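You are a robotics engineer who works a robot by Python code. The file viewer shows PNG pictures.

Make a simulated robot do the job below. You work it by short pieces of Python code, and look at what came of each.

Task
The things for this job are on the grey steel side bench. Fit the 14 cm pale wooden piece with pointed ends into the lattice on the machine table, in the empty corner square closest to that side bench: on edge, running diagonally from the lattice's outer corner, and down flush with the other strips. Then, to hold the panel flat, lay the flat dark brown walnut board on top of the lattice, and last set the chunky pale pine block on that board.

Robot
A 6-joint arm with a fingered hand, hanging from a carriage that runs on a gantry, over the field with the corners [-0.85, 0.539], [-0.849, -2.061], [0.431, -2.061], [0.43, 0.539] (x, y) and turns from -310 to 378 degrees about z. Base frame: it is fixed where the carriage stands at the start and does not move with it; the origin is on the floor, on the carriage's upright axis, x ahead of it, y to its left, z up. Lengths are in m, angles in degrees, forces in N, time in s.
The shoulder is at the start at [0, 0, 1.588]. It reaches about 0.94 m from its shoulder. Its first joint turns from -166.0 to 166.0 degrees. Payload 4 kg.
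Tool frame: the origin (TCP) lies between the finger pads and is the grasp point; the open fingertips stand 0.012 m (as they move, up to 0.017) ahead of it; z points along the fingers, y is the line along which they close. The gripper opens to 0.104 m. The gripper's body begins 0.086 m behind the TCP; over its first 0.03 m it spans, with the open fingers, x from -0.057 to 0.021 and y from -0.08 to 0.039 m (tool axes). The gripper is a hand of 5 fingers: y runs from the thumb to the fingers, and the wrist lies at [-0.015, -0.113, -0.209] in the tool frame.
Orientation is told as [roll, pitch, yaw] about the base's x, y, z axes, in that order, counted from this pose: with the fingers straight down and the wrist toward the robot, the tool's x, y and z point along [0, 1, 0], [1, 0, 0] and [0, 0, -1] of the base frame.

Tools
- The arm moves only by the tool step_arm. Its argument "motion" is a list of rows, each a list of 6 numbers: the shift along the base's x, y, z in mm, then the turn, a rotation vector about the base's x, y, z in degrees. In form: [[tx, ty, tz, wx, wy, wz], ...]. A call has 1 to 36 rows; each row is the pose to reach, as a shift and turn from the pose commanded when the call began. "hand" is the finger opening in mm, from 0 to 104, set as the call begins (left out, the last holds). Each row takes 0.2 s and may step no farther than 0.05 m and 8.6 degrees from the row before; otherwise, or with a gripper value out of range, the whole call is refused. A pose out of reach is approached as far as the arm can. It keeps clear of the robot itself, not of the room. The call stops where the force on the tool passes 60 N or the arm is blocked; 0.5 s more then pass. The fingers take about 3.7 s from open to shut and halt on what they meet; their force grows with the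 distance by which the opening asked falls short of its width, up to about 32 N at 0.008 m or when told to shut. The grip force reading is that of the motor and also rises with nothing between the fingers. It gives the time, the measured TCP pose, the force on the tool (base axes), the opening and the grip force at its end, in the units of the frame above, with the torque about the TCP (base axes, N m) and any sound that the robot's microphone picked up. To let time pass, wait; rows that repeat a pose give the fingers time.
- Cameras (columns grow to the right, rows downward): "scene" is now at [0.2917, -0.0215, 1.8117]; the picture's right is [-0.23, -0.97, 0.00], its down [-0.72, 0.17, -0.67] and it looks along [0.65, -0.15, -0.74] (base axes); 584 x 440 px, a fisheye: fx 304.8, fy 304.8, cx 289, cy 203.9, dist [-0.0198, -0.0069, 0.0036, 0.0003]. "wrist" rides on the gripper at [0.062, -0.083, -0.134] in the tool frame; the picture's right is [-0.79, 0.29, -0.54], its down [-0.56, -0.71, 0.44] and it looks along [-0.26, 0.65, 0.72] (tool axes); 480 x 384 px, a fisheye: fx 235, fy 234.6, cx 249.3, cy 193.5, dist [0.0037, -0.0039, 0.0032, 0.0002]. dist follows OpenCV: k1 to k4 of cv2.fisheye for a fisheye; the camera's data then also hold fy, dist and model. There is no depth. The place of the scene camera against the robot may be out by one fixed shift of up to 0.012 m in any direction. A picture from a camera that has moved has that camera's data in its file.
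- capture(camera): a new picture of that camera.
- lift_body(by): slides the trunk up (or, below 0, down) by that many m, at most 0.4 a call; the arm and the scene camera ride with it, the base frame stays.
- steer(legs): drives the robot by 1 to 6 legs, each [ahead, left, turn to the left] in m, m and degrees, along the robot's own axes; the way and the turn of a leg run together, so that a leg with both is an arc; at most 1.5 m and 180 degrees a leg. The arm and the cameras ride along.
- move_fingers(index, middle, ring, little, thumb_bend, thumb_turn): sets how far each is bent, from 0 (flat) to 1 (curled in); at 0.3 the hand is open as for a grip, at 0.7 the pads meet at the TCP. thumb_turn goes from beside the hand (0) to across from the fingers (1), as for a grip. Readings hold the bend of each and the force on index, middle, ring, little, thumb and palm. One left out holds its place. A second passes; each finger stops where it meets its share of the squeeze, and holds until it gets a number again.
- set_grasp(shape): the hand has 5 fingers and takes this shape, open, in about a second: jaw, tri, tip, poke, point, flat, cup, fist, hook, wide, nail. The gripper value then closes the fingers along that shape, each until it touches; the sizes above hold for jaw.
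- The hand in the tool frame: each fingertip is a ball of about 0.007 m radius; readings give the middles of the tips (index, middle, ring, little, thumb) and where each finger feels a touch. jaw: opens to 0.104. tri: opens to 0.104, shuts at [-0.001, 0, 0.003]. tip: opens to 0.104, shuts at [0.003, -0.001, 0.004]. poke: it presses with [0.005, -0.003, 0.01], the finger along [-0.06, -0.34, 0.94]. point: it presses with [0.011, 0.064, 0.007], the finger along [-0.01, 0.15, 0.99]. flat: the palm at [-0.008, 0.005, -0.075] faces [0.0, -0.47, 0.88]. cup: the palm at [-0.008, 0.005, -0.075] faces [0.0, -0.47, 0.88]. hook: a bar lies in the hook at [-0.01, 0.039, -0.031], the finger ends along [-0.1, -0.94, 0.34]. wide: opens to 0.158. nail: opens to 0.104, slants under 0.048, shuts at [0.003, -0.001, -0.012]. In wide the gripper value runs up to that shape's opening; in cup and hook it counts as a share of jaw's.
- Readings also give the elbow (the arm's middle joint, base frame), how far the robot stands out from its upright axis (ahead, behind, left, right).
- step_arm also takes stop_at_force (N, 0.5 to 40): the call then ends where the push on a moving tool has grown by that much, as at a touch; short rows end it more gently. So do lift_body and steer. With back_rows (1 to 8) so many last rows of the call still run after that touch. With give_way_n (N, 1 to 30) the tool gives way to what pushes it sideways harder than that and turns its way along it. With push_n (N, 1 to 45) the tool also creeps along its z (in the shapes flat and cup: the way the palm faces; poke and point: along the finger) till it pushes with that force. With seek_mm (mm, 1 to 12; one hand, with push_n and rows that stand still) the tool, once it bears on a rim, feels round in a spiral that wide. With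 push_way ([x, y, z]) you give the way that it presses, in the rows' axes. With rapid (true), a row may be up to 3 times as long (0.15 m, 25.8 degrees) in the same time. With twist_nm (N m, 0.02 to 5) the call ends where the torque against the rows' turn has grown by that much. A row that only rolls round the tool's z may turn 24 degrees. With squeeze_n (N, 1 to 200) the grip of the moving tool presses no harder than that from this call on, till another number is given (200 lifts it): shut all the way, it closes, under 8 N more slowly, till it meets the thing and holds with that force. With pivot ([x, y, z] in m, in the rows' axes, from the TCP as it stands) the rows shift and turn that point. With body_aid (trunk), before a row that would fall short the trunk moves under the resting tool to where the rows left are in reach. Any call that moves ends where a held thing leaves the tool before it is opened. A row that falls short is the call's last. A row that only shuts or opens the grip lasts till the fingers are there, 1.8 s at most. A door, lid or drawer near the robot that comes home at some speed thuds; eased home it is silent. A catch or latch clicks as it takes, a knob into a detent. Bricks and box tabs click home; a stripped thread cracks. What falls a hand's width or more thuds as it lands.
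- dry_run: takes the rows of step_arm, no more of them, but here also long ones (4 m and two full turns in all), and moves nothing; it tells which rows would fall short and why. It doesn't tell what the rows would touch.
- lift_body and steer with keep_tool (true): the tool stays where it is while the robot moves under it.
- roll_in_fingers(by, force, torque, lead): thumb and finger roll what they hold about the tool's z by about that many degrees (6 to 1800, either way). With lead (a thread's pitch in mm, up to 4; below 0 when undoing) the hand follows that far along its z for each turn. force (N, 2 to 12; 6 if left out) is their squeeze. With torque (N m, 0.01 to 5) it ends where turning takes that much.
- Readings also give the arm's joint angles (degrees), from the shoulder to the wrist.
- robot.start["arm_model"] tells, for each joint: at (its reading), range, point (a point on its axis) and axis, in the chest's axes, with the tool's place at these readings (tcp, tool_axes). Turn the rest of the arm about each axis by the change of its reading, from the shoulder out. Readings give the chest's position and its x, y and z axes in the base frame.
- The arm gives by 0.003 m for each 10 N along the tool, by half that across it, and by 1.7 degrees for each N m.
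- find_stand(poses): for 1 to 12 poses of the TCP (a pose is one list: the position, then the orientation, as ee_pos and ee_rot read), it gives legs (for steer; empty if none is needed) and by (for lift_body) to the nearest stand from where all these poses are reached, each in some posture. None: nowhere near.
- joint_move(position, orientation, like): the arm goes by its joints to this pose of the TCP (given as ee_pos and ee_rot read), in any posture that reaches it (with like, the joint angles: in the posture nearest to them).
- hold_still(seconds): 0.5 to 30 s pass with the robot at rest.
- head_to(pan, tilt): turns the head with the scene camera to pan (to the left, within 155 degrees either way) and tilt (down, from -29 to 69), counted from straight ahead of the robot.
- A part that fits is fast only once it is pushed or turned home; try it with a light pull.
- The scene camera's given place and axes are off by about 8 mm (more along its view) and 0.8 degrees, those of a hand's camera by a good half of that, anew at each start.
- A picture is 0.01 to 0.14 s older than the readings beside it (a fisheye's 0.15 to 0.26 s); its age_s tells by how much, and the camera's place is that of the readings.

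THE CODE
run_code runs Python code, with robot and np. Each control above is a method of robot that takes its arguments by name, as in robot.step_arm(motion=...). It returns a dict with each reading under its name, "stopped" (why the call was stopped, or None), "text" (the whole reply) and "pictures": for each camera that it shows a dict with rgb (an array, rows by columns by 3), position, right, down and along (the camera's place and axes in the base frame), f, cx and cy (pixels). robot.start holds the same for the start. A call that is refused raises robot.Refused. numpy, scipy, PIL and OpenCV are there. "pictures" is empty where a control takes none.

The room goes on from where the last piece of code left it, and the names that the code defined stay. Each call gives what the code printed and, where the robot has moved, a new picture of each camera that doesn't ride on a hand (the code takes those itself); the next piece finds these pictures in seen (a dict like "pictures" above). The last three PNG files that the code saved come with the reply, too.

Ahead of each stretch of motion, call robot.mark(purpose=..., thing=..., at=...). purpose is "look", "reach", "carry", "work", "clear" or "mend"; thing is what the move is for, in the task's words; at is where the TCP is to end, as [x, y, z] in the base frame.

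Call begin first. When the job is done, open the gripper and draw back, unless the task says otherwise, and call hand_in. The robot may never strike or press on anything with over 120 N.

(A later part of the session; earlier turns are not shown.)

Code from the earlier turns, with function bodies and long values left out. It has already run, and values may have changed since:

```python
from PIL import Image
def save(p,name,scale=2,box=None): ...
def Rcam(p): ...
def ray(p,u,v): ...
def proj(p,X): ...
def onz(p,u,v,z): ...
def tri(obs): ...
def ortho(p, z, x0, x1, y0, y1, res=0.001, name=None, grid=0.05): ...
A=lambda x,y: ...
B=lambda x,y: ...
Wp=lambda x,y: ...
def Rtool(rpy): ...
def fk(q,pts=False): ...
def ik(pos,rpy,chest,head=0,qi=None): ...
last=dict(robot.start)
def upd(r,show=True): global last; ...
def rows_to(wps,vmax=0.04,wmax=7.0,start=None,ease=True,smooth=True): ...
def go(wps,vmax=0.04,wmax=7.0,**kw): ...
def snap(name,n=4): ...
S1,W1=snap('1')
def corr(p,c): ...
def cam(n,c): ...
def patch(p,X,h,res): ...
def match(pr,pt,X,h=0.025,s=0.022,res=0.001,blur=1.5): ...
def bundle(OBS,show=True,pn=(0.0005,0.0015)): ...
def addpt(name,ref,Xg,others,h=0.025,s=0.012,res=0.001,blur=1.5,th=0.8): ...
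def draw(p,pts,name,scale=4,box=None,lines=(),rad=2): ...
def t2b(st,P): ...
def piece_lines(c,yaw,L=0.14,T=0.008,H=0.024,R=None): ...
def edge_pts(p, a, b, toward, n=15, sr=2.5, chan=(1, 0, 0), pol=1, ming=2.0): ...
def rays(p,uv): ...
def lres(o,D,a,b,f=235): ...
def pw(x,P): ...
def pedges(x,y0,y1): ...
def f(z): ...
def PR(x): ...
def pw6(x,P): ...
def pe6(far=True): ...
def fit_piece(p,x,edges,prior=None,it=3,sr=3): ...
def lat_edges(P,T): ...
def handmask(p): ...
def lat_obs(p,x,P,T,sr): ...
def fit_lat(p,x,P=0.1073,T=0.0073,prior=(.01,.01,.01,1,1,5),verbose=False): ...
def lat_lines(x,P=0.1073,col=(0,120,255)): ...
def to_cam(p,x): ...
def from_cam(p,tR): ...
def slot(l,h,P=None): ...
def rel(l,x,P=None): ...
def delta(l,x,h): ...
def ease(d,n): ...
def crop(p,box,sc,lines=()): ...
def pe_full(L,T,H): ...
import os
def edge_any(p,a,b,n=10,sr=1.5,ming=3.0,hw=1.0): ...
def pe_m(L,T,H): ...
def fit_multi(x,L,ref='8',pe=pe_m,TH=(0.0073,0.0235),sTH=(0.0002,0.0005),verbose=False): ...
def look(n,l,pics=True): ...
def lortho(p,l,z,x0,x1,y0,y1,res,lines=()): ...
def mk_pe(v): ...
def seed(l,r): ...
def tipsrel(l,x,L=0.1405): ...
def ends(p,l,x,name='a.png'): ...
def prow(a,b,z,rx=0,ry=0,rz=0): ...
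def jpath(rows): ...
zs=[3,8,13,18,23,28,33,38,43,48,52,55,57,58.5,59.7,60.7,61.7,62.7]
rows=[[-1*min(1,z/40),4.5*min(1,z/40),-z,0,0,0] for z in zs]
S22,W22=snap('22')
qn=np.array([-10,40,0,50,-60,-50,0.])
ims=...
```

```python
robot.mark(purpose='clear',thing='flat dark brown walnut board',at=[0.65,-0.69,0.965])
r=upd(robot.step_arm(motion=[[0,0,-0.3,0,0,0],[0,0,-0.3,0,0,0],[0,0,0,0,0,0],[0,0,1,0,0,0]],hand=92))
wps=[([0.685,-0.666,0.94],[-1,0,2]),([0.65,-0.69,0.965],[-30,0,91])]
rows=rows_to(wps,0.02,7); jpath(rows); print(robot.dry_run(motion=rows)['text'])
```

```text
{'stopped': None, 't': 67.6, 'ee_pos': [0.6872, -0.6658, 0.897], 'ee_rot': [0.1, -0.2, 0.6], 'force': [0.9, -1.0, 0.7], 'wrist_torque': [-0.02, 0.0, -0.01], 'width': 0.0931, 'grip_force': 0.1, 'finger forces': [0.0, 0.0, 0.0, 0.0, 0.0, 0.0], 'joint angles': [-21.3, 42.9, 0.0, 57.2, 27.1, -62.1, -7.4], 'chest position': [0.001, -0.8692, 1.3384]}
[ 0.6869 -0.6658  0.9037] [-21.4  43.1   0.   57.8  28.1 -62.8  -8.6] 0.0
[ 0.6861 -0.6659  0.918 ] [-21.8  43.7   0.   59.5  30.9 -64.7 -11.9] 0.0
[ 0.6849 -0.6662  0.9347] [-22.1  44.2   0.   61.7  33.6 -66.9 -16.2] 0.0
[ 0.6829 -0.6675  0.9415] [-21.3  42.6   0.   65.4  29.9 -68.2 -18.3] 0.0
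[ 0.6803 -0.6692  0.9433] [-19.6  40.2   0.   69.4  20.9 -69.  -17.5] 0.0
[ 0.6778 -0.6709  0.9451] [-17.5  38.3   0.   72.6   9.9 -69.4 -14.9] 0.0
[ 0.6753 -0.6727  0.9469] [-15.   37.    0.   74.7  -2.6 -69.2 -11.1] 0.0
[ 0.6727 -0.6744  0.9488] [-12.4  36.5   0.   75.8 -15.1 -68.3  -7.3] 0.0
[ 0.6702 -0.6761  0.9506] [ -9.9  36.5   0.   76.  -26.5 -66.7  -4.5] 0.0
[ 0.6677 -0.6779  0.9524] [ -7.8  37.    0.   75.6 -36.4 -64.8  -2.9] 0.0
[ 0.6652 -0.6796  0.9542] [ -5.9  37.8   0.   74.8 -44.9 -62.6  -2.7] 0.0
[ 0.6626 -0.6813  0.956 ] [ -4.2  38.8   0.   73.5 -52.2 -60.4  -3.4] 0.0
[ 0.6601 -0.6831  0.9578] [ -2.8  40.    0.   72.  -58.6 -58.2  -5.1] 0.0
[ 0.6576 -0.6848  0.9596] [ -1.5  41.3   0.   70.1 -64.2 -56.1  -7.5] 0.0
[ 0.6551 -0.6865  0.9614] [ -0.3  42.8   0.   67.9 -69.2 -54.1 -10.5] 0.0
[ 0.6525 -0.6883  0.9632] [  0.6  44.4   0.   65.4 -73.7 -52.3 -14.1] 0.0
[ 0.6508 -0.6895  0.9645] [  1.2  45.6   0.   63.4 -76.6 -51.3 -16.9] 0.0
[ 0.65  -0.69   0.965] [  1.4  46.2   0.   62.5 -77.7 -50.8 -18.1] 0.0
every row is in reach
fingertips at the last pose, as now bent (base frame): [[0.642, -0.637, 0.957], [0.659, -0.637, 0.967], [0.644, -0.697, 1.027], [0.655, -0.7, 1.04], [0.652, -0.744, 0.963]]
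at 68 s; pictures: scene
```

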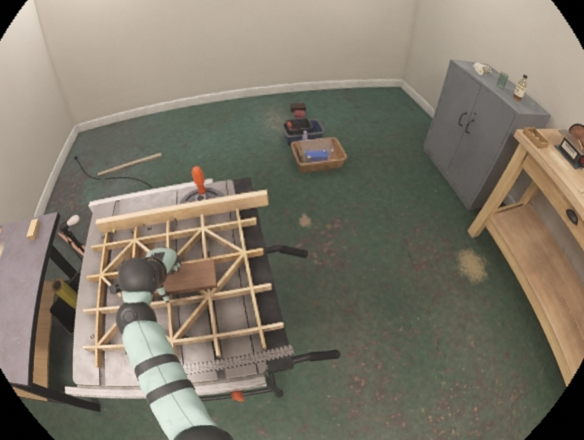

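```python
r=upd(robot.step_arm(motion=rows))
S23,W23=snap('23')
if r['stopped'] is None:
    robot.mark(purpose='reach',thing='chunky pale pine block',at=[1.067,0.029,0.782])
    r=upd(robot.steer(legs=[[0.42,0.725,0]])); print(r['text'])
    S24,W24=snap('24'); w24=cam('24','wrist')
    save(W24,'w.png',2)
    ortho(w24,0.793,0.96,1.18,-0.07,0.12,0.0003,'b.png',0.02)
    ortho(cam('24','scene'),0.9005,0.42,0.95,-0.98,-0.38,0.0006,'a.png',0.05);
```

```text
{'stopped': None, 't': 71.5, 'ee_pos': [0.6497, -0.6903, 0.9644], 'ee_rot': [-30.1, 0.0, 91.0], 'force': [0.3, 0.6, -0.1], 'wrist_torque': [-0.02, -0.01, -0.01], 'width': 0.0931, 'grip_force': 0.1, 'finger forces': [0.0, 0.0, 0.1, 0.0, 0.1, 0.0], 'joint angles': [1.4, 46.1, 0.0, 62.7, -78.0, -50.7, -17.9], 'chest position': [0.0009, -0.8692, 1.3384]}
{'stopped': None, 't': 76.0, 'ee_pos': [1.0788, 0.015, 0.9656], 'ee_rot': [-30.0, -0.1, 89.9], 'force': [0.8, -0.5, 0.4], 'wrist_torque': [-0.01, 0.0, 0.03], 'width': 0.0931, 'grip_force': 0.0, 'finger forces': [0.0, 0.1, 0.0, 0.0, 0.0, 0.1], 'joint angles': [1.5, 46.2, 0.0, 62.6, -78.0, -50.7, -17.9], 'chest position': [0.4272, -0.151, 1.338]}
t: 76.0
ee_pos: [1.0788, 0.015, 0.9656]
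ee_rot: [-30.0, -0.1, 89.9]
force: [0.8, -0.5, 0.4]
wrist_torque: [-0.01, 0.0, 0.03]
width: 0.0931
grip_force: 0.0
shape: tri
bend: [0.35, 0.34, 0.95, 0.96, 0.34, 0.98]
finger forces: [0.0, 0.1, 0.0, 0.0, 0.0, 0.1]
fingertips: [[0.0093, 0.052, 0.0039], [-0.0105, 0.0529, 0.004], [-0.0263, -0.007, -0.0561], [-0.0416, -0.01, -0.0617], [0.0005, -0.0541, 0.0027]]
joint angles: [1.5, 46.2, 0.0, 62.6, -78.0, -50.7, -17.9]
elbow: [0.7255, -0.1637, 1.1054]
trunk travel left (down, up): [-0.288, 0.31]
robot x, y, heading: [0.4274, -0.1491, -0.8]
stands out: [0.679, 0.094, 0.252, 0.094]
chest position: [0.4272, -0.151, 1.338]
chest axes: [[0.9998, -0.0181, 0.0002], [0.0181, 0.9998, -0.0001], [-0.0002, 0.0001, 1.0]]
head pan, tilt: [-13.2, 47.8]
at 76 s; pictures: scene, w.png, b.png, a.png
```

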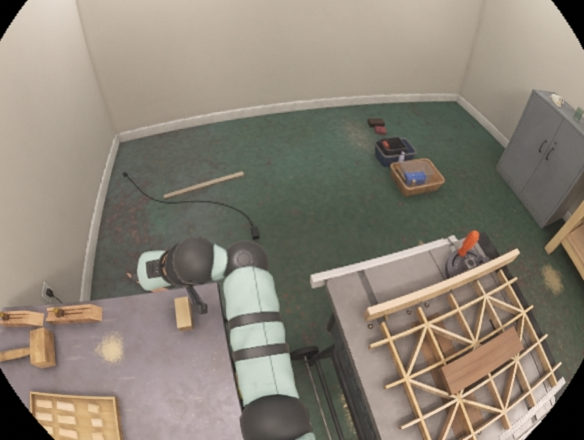

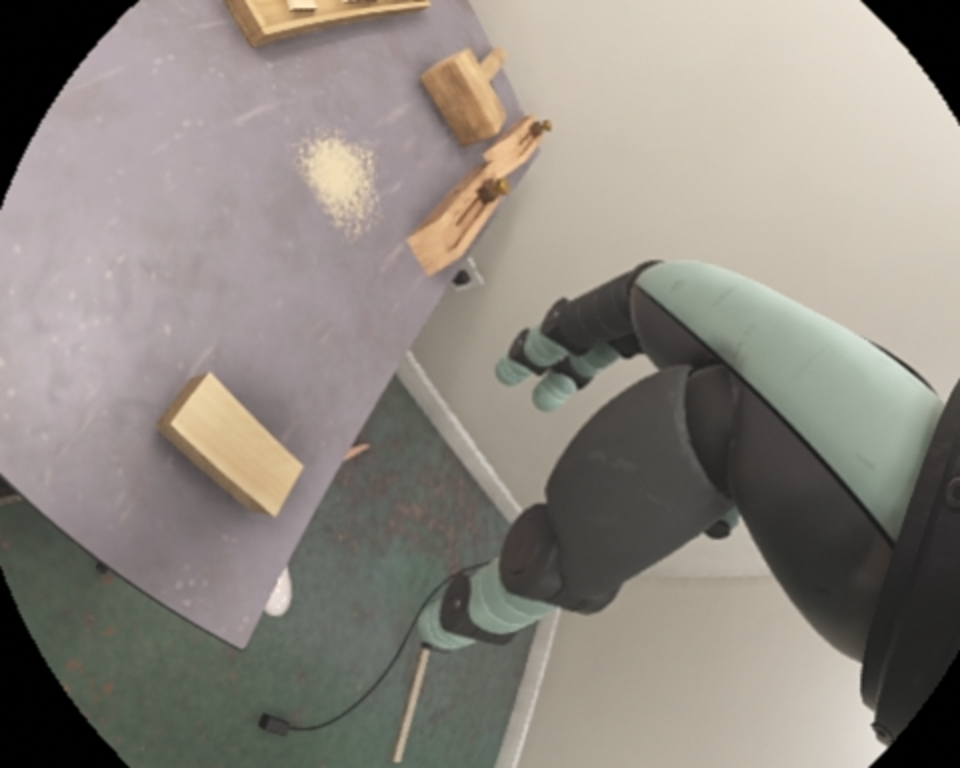

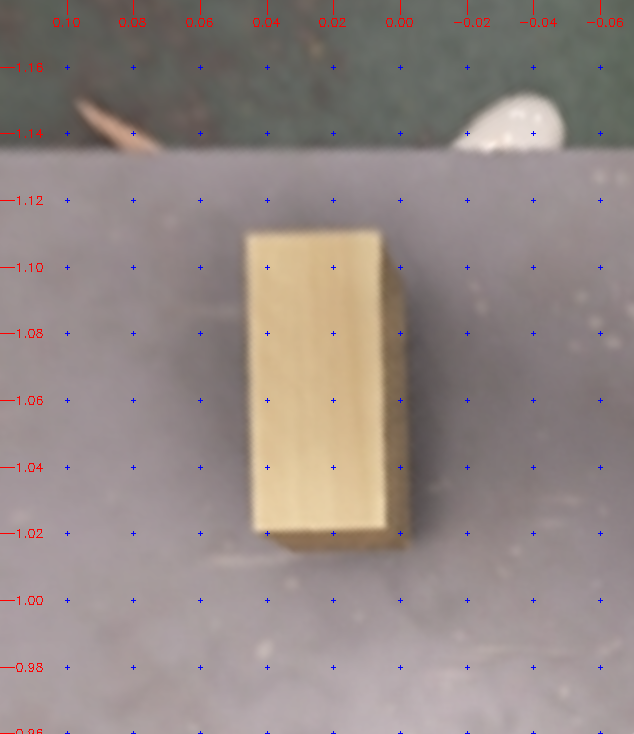

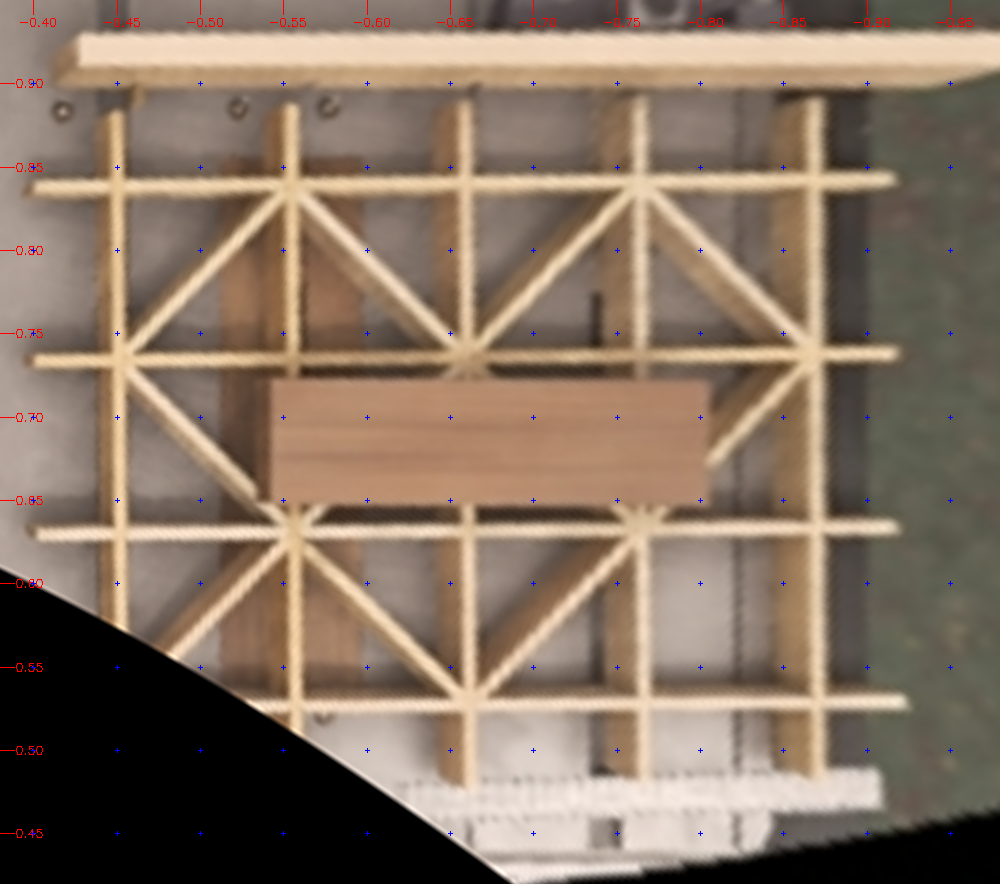

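```python
print(robot.dry_run(motion=rows_to([([1.064,0.0245,0.782],[-30,0,91.2])],0.03))['text'])
r=go([([1.064,0.0245,0.822],[-30,0,91.2])],vmax=0.028,hand=68)
S25,W25=snap('25'); w25=cam('25','wrist')
ft=t2b(last,last['fingertips'])[[0,1,4]]; print(ft)
draw(w25,list(ft)+[np.r_[q[:2],0.793] for q in ft],'a.png',3,(60,60,420,384))
ortho(w25,0.793,0.96,1.18,-0.07,0.12,0.0003,'b.png',0.02);
```

```text
every row is in reach
fingertips at the last pose, as now bent (base frame): [[1.056, 0.077, 0.773], [1.074, 0.078, 0.783], [1.059, 0.017, 0.843], [1.07, 0.015, 0.856], [1.067, -0.029, 0.779]]
{'stopped': None, 't': 78.1, 'ee_pos': [1.0657, 0.0255, 0.8205], 'ee_rot': [-30.2, 0.1, 91.0], 'force': [-0.1, -1.0, 0.2], 'wrist_torque': [-0.04, -0.01, 0.04], 'width': 0.0689, 'grip_force': 0.0, 'finger forces': [0.1, 0.0, 0.1, 0.0, 0.0, 0.0], 'joint angles': [-0.7, 37.7, 0.0, 48.9, -55.0, -41.8, -47.8], 'chest position': [0.4273, -0.1508, 1.338]}
[[ 1.0588  0.067   0.8125]
 [ 1.0756  0.0664  0.8213]
 [ 1.0679 -0.0167  0.8177]]
at 78 s; pictures: scene, a.png, b.png
```

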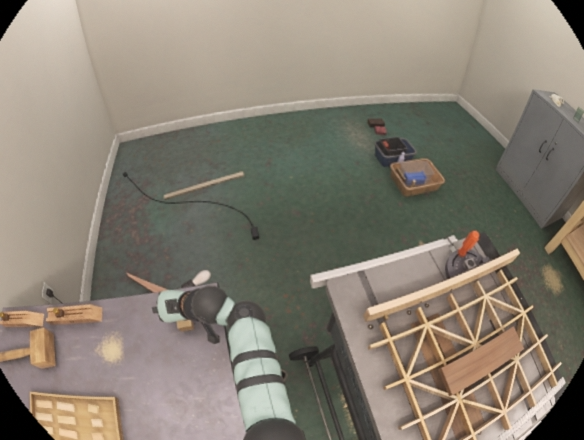

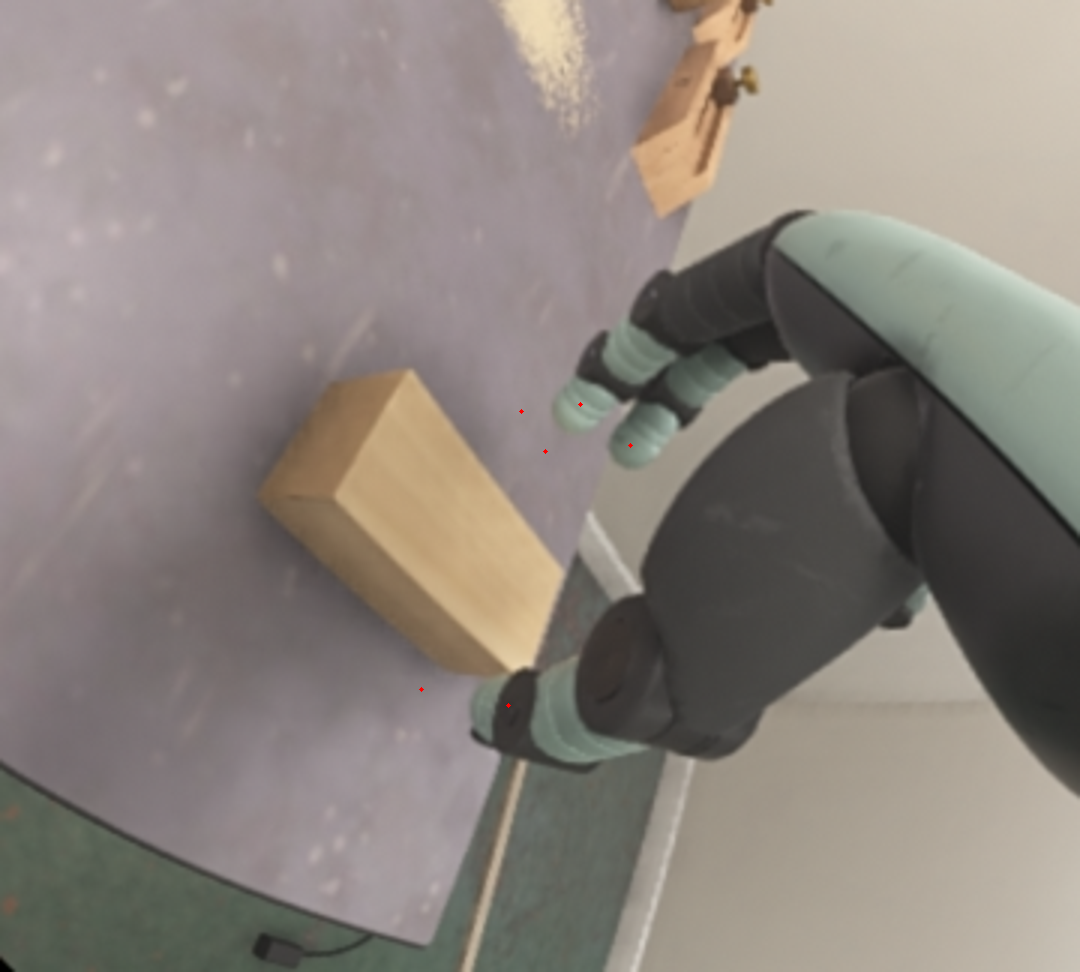

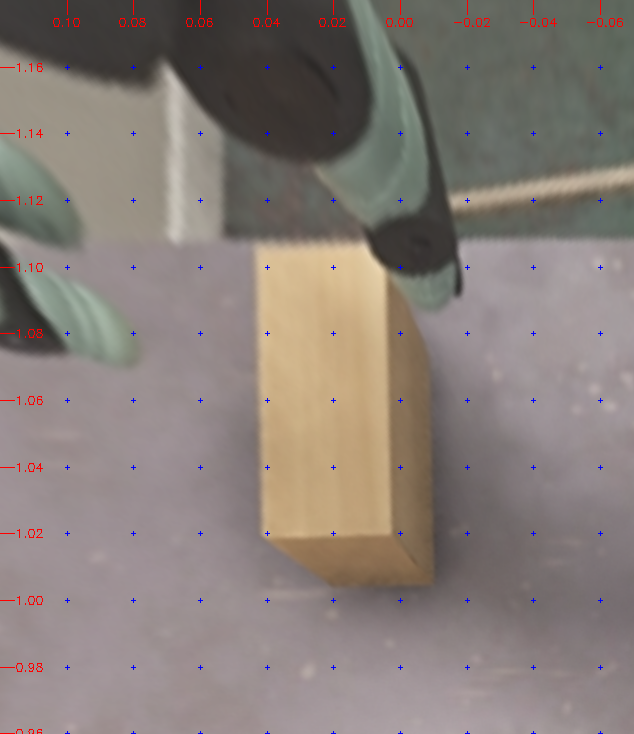

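```python
r=upd(robot.step_arm(motion=[[0,0.5*z/41,-z,0,0,0] for z in (3,8,13,18,23,28,33,37,39.5,41)],hand=58,stop_at_force=4))
if r['stopped'] is None:
    r=upd(robot.step_arm(motion=[[0]*6],hand=0,squeeze_n=15)); print(r['text'])
S26,W26=snap('26'); w26=cam('26','wrist')
draw(w26,t2b(last,last['fingertips'])[[0,1,4]],'a.png',3,(60,60,420,384))
ortho(w26,0.7895,0.96,1.18,-0.07,0.12,0.0003,'b.png',0.02);
```

```text
{'stopped': None, 't': 80.4, 'ee_pos': [1.0634, 0.0258, 0.7805], 'ee_rot': [-30.2, 0.1, 91.1], 'force': [0.0, 0.8, 0.3], 'wrist_torque': [-0.01, 0.04, 0.0], 'width': 0.0586, 'grip_force': 0.0, 'finger forces': [0.1, 0.1, 0.0, 0.0, 0.0, 0.0], 'joint angles': [-1.2, 38.5, 0.0, 39.5, -49.0, -36.4, -56.5], 'chest position': [0.4272, -0.1507, 1.338]}
{'stopped': None, 't': 82.3, 'ee_pos': [1.0635, 0.0258, 0.7806], 'ee_rot': [-30.2, 0.1, 91.0], 'force': [0.3, 0.1, -1.1], 'wrist_torque': [0.0, 0.05, 0.01], 'width': 0.0335, 'grip_force': 14.9, 'finger forces': [8.5, 7.0, 0.0, 0.1, 15.2, 0.0], 'joint angles': [-1.2, 38.5, 0.0, 39.5, -49.0, -36.4, -56.5], 'chest position': [0.4272, -0.1507, 1.338]}
t: 82.3
ee_pos: [1.0635, 0.0258, 0.7806]
ee_rot: [-30.2, 0.1, 91.0]
force: [0.3, 0.1, -1.1]
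mean force: [0.1, -0.02, 0.11]
wrist_torque: [0.0, 0.05, 0.01]
width: 0.0335
grip_force: 14.9
shape: tri
bend: [0.58, 0.58, 0.99, 0.99, 0.57, 1.0]
finger forces: [8.5, 7.0, 0.0, 0.1, 15.2, 0.0]
fingertips: [[0.0086, 0.0227, 0.0043], [-0.0101, 0.0233, 0.0026], [-0.0261, -0.0071, -0.0613], [-0.0419, -0.0097, -0.0661], [-0.0001, -0.0257, 0.0025]]
touch: [[0.0079, 0.0193, 0.0046], [-0.0103, 0.0187, 0.003], -, -, [-0.0007, -0.0211, 0.0034]]
joint angles: [-1.2, 38.5, 0.0, 39.5, -49.0, -36.4, -56.5]
elbow: [0.6912, -0.1498, 1.0669]
joints allow a turn about the tool's z of: [140.0, -20.0]
trunk travel left (down, up): [-0.288, 0.31]
robot x, y, heading: [0.4275, -0.1489, -0.8]
stands out: [0.662, 0.094, 0.248, 0.094]
chest position: [0.4272, -0.1507, 1.338]
chest axes: [[0.9998, -0.018, 0.0], [0.018, 0.9998, 0.0], [0.0, 0.0, 1.0]]
head pan, tilt: [-13.2, 47.8]
at 82 s; pictures: scene, a.png, b.png
```

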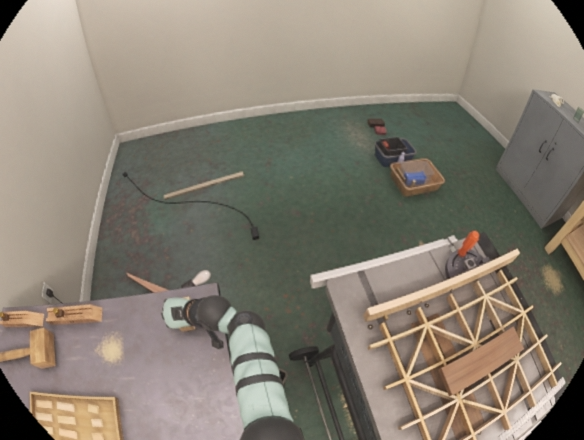

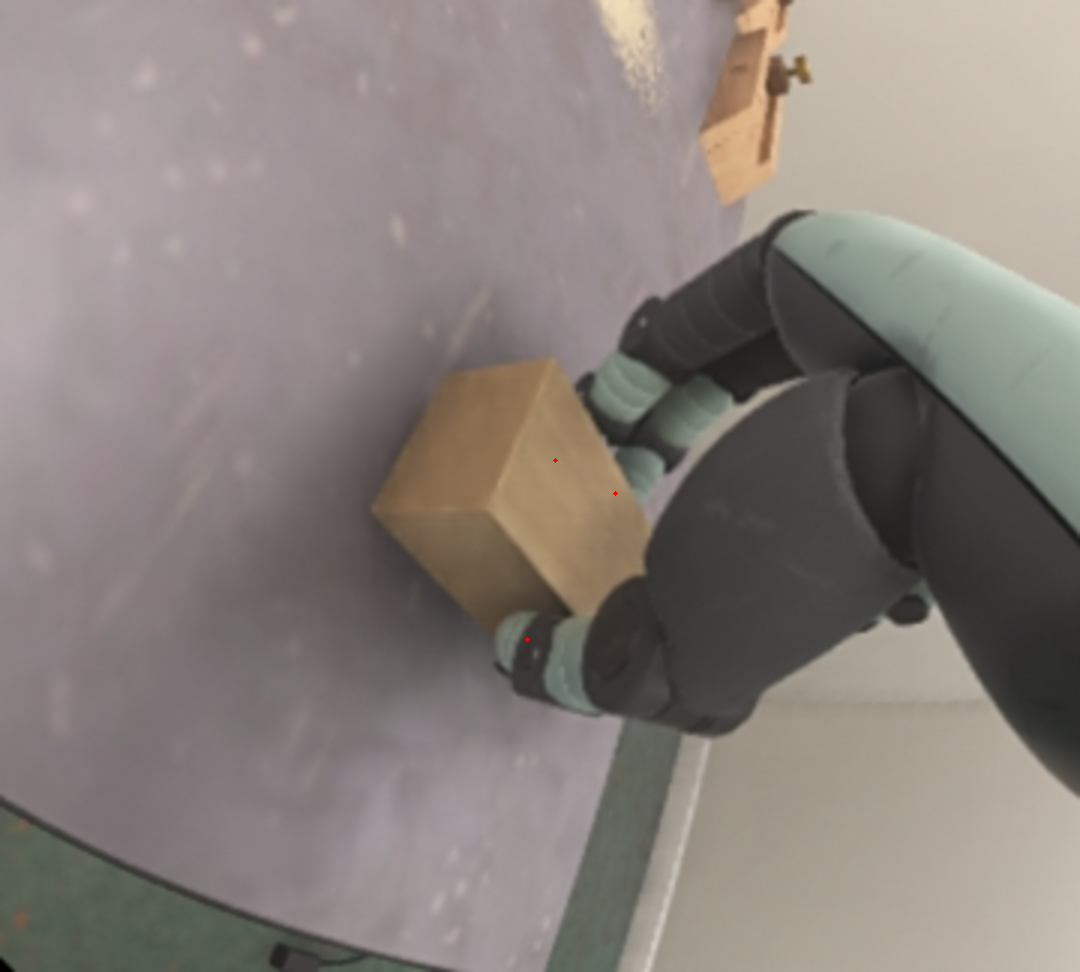

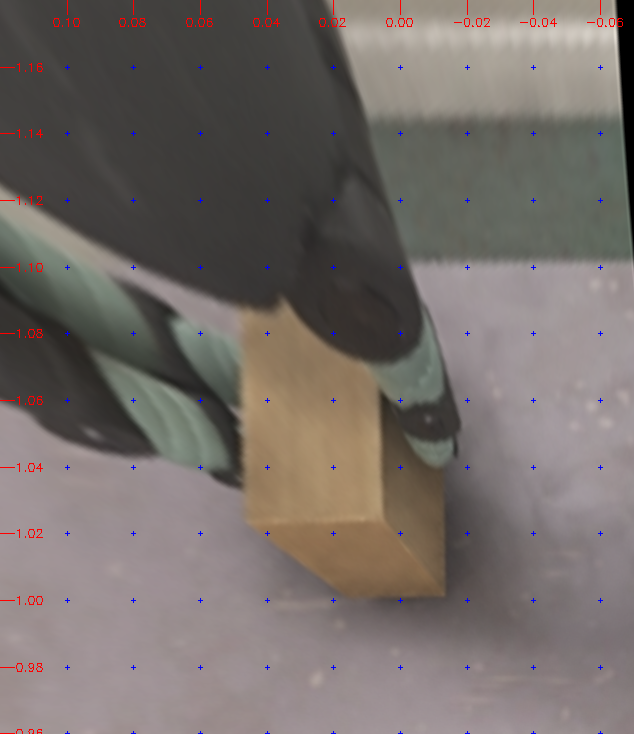

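```python
robot.mark(purpose='carry',thing='chunky pale pine block',at=[0.687,-0.665,0.92])
wps=[([1.0635,0.022,0.84],[-30.2,0,89]),([1.10,-0.25,0.98],[-30.2,0,0.7])]
rows=rows_to(wps,0.03,7); t=robot.dry_run(motion=rows)['text']; print(t); jpath(rows[::2]+rows[-1:])
if t.startswith('every'):
    r=upd(robot.step_arm(motion=rows))
    S27,W27=snap('27'); save(W27,'w.png',2)
    # height of the fence
    print(tri([(cam('1','scene'),*proj(S1,[0.945,-0.43,0.88])),(cam('24','scene'),*proj(cam('24','scene'),[0.910,-0.427,0.9005])),(cam('21','wrist'),*Wp(290,71))]))
```

```text
every row is in reach
fingertips at the last pose, as now bent (base frame): [[1.124, -0.245, 0.973], [1.124, -0.26, 0.983], [1.093, -0.243, 1.046], [1.09, -0.254, 1.058], [1.075, -0.253, 0.978]]
[1.0635 0.0252 0.7907] [ -1.2  37.7   0.   43.2 -50.3 -38.3 -53.9] 0.0
[1.0641 0.0176 0.8372] [ -0.4  35.5   0.   56.4 -56.1 -44.7 -41.9] 0.0
[ 1.0692 -0.0207  0.862 ] [  0.9  30.9   0.   69.3 -51.4 -50.6 -33. ] 0.0
[ 1.0748 -0.0624  0.8834] [  1.2  27.7   0.   78.5 -41.6 -56.9 -29.2] 0.0
[ 1.0804 -0.1041  0.9049] [  0.   26.    0.   84.6 -25.1 -63.1 -32.1] 0.0
[ 1.086  -0.1458  0.9264] [ -3.3  26.5   0.   87.2   2.7 -67.4 -45.6] 0.0
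[ 1.0916 -0.1875  0.9478] [ -7.   31.4   0.   84.1  35.7 -66.6 -64.4] 0.0
[ 1.0972 -0.2292  0.9693] [ -7.8  38.8   0.   76.5  57.2 -62.  -73.7] 0.0
[ 1.1  -0.25  0.98] [ -7.4  42.7   0.   71.5  63.7 -59.2 -74.6] 0.0
[ 1.1  -0.25  0.98] [ -7.4  42.7   0.   71.5  63.7 -59.2 -74.6] 0.0
{'stopped': None, 't': 86.2, 'ee_pos': [1.1027, -0.2475, 0.9813], 'ee_rot': [-29.9, -0.3, 0.8], 'force': [1.0, 0.4, -0.1], 'wrist_torque': [0.01, 0.03, 0.0], 'width': 0.0325, 'grip_force': 14.8, 'finger forces': [8.4, 7.1, 0.0, 0.0, 15.4, 0.0], 'joint angles': [-7.3, 42.8, 0.0, 71.6, 63.0, -59.4, -73.9], 'chest position': [0.4273, -0.1507, 1.338]}
(array([ 0.9066, -0.4206,  0.9142]), [array([0.2, 0.7]), array([-0.6, -0. ]), array([ 1.5, -0.9])])
at 86 s; pictures: scene, w.png
```

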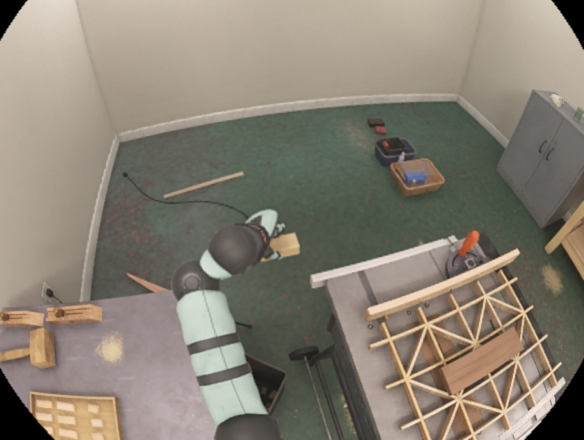

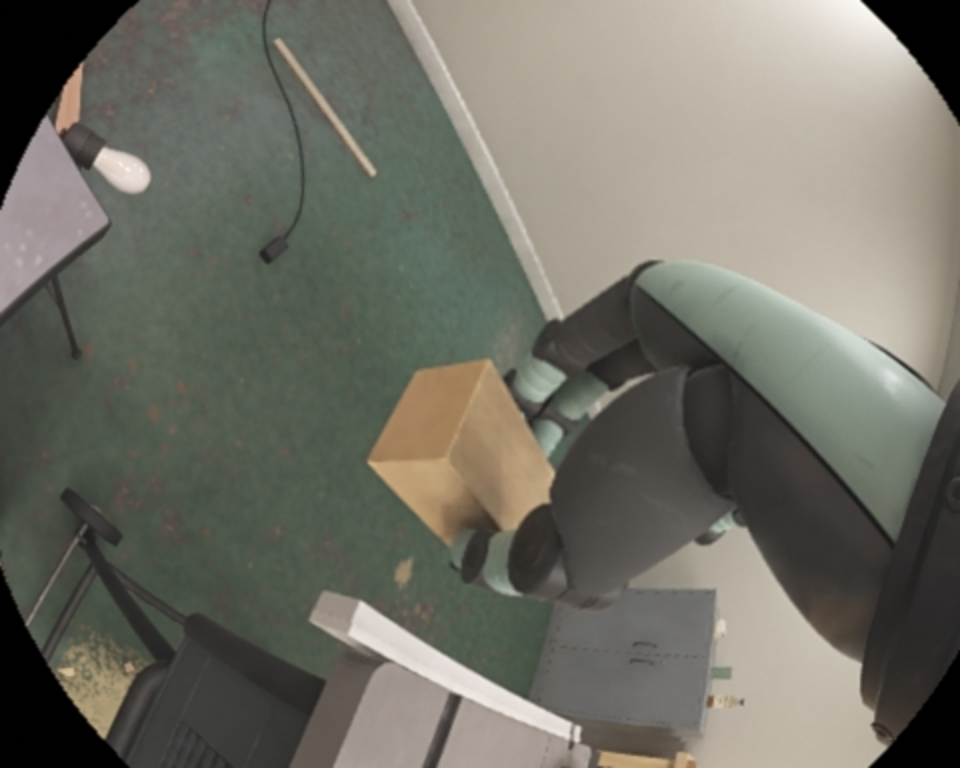

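```python
ca=np.array(last['chest axes']); dw=np.array([0.687,-0.665,0])-np.r_[last['ee_pos'][:2],0]; leg=ca@dw
r=upd(robot.steer(legs=[[float(leg[0]),float(leg[1]),0]]))
S28,W28=snap('28'); save(W28,'w.png',2)
ortho(cam('28','wrist'),0.9005,0.58,0.80,-0.84,-0.48,0.0004,'b.png',0.02);
ortho(cam('28','scene'),0.9005,0.42,0.95,-0.98,-0.38,0.0006,'a.png',0.05);
```

```text
{'stopped': None, 't': 89.6, 'ee_pos': [0.6924, -0.6559, 0.9803], 'ee_rot': [-29.8, -0.3, 0.8], 'force': [-0.1, -0.5, -0.7], 'wrist_torque': [-0.05, 0.0, -0.01], 'width': 0.0325, 'grip_force': 14.9, 'finger forces': [8.2, 7.1, 0.0, 0.0, 15.4, 0.1], 'joint angles': [-7.3, 42.8, 0.0, 71.6, 63.0, -59.4, -73.9], 'chest position': [0.0183, -0.557, 1.3373]}
at 90 s; pictures: scene, w.png, b.png, a.png
```

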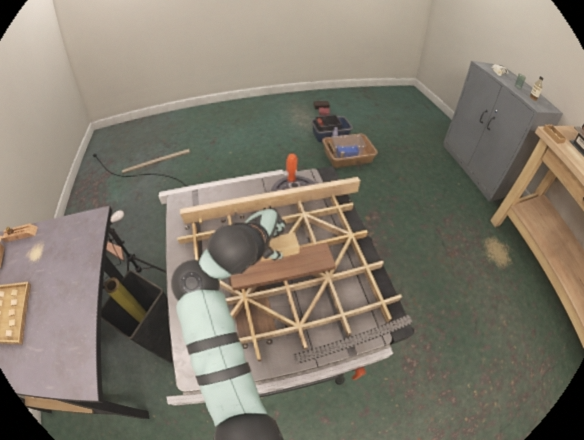

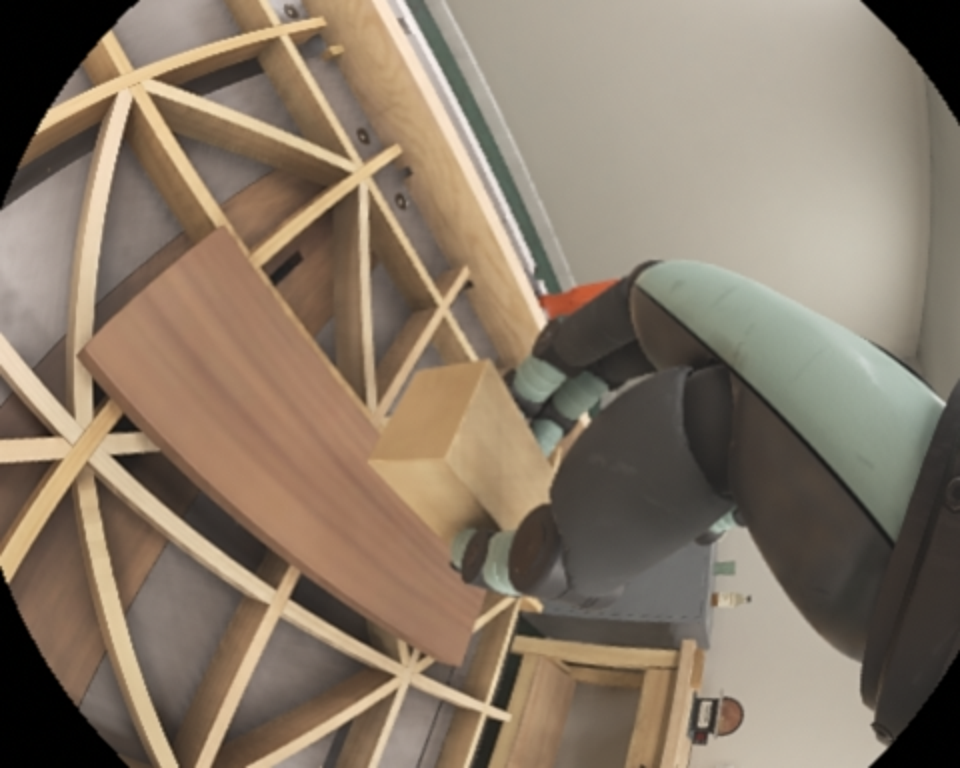

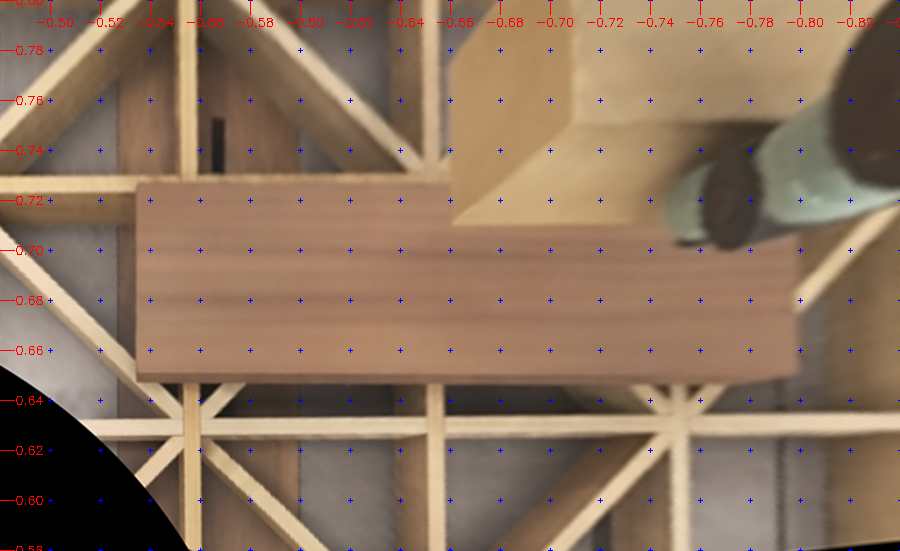

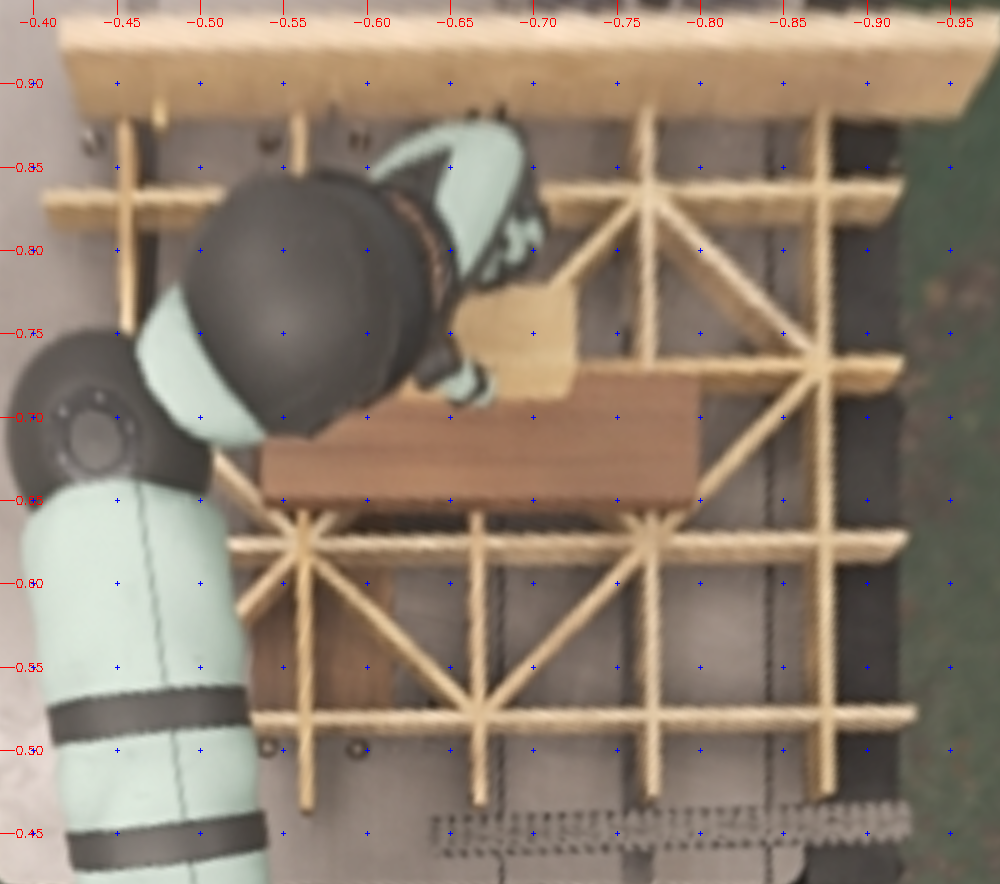

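```python
zs=[3,8,13,18,23,28,33,38,43,48,52,55,57,58.5,59.7,60.7,61.7,62.7,63.7]
rows=[[-4*min(1,z/40),-7*min(1,z/40),-z,0,0,0] for z in zs]
r=upd(robot.step_arm(motion=rows,stop_at_force=3.5))
S29,W29=snap('29'); save(W29,'w.png',2)
```

```text
{'stopped': "stopped in row 18: the force on the tool changed by as much as was asked; the commanded pose now lies on the row's line, as far along as the tool got", 't': 93.7, 'ee_pos': [0.6878, -0.6633, 0.9215], 'ee_rot': [-30.0, -0.4, 0.7], 'force': [-0.1, 0.3, 1.5], 'wrist_torque': [0.0, 0.01, -0.03], 'width': 0.0318, 'grip_force': 14.9, 'finger forces': [7.9, 7.0, 0.0, 0.0, 15.1, 0.1], 'joint angles': [-5.8, 37.4, 0.0, 69.0, 50.8, -55.5, -61.1], 'chest position': [0.0181, -0.5574, 1.3373]}
at 95 s; pictures: scene, w.png
```

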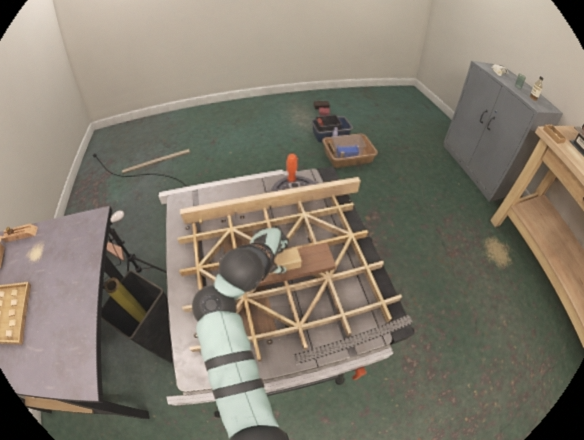

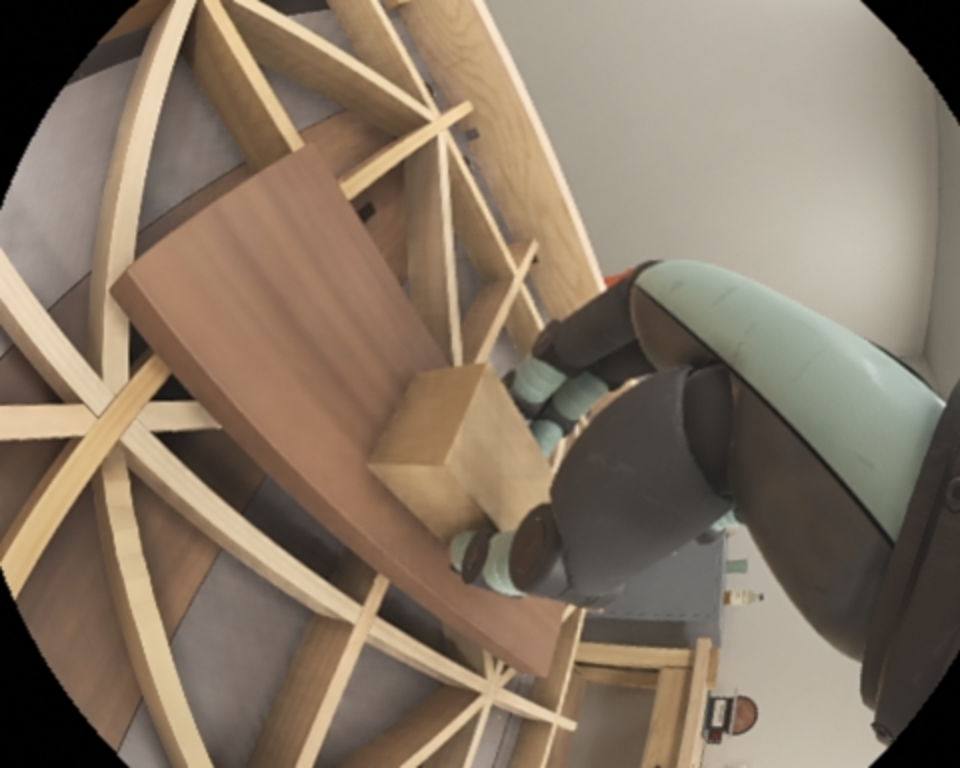

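```python
robot.mark(purpose='clear',thing='chunky pale pine block',at=[0.688,-0.663,1.14])
r=upd(robot.step_arm(motion=[[0,0,0.5,0,0,0],[0,0,0.7,0,0,0],[0,0,1,0,0,0],[0,0,2,0,0,0],[0,0,4,0,0,0]],hand=70))
if r['width']>0.055:
    r=upd(robot.lift_body(by=0.22))
S30,W30=snap('30'); save(W30,'w.png',2)
ortho(cam('30','wrist'),0.8845,0.42,0.95,-0.98,-0.38,0.0005,'b.png',0.05);
save(S30,'a.png',4,(160,200,420,430))
```

```text
{'stopped': None, 't': 97.6, 'ee_pos': [0.6882, -0.6613, 0.9254], 'ee_rot': [-29.9, -0.2, 0.8], 'force': [-1.4, 0.0, 0.9], 'wrist_torque': [0.04, 0.0, -0.02], 'width': 0.072, 'grip_force': 0.1, 'finger forces': [0.1, 0.1, 0.1, 0.0, 0.0, 0.1], 'joint angles': [-5.8, 37.6, 0.0, 69.5, 51.5, -55.8, -61.9], 'chest position': [0.0181, -0.5574, 1.3373]}
{'stopped': None, 't': 100.8, 'ee_pos': [0.6883, -0.6637, 1.1445], 'ee_rot': [-30.1, -0.3, 0.7], 'force': [0.4, -0.8, 0.1], 'wrist_torque': [0.02, -0.01, 0.01], 'width': 0.072, 'grip_force': 0.1, 'finger forces': [0.0, 0.0, 0.1, 0.1, 0.0, 0.1], 'joint angles': [-5.8, 37.6, 0.0, 69.4, 51.4, -55.8, -62.0], 'chest position': [0.0171, -0.5576, 1.557]}
at 101 s; pictures: scene, w.png, b.png, a.png
```

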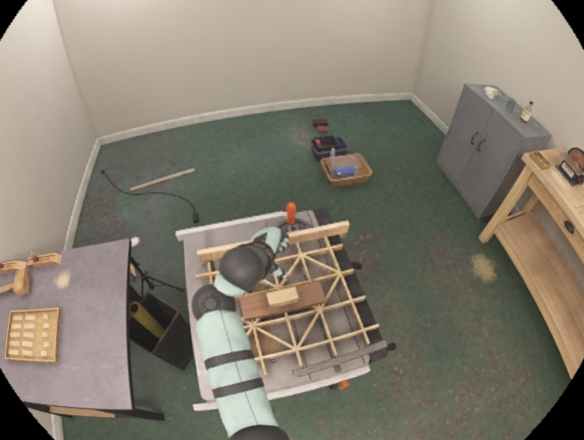

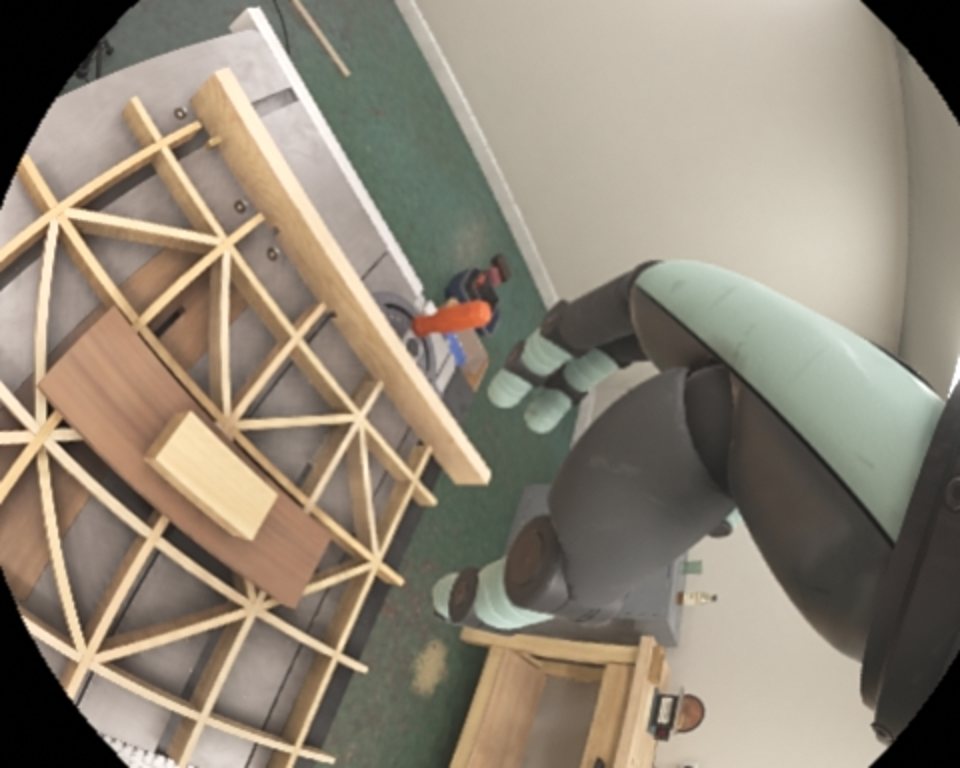

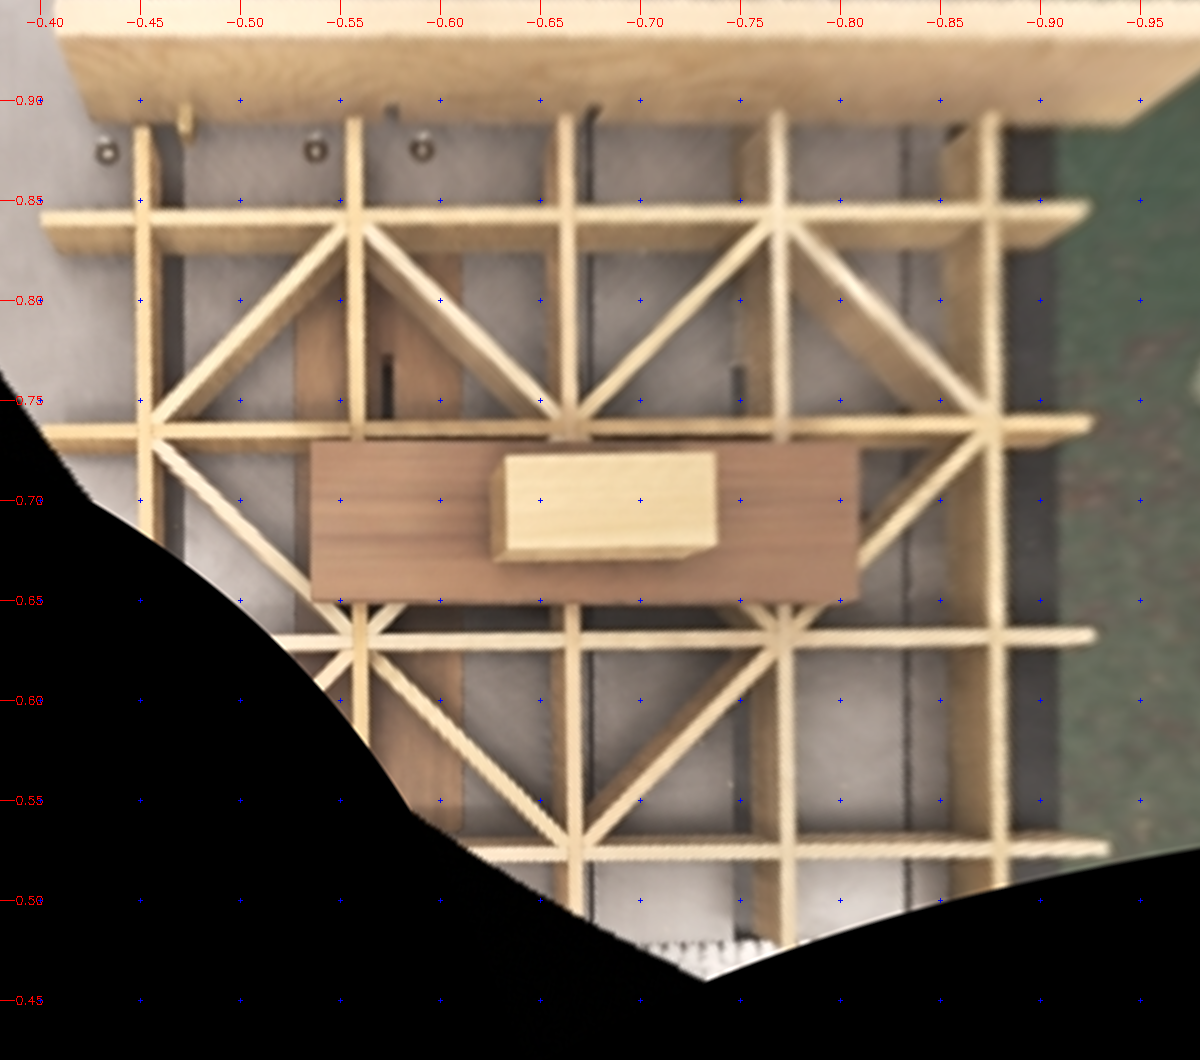

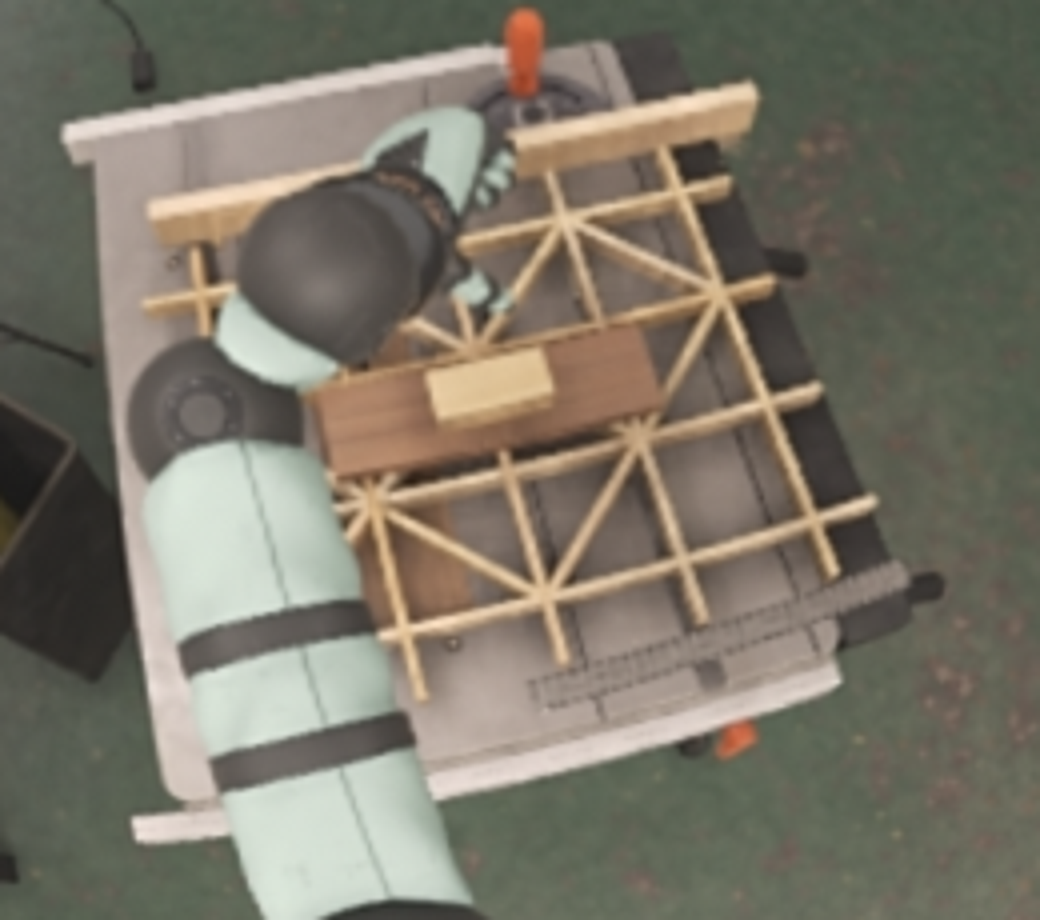

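Request:
hand_in()

```text
Handed in.
```

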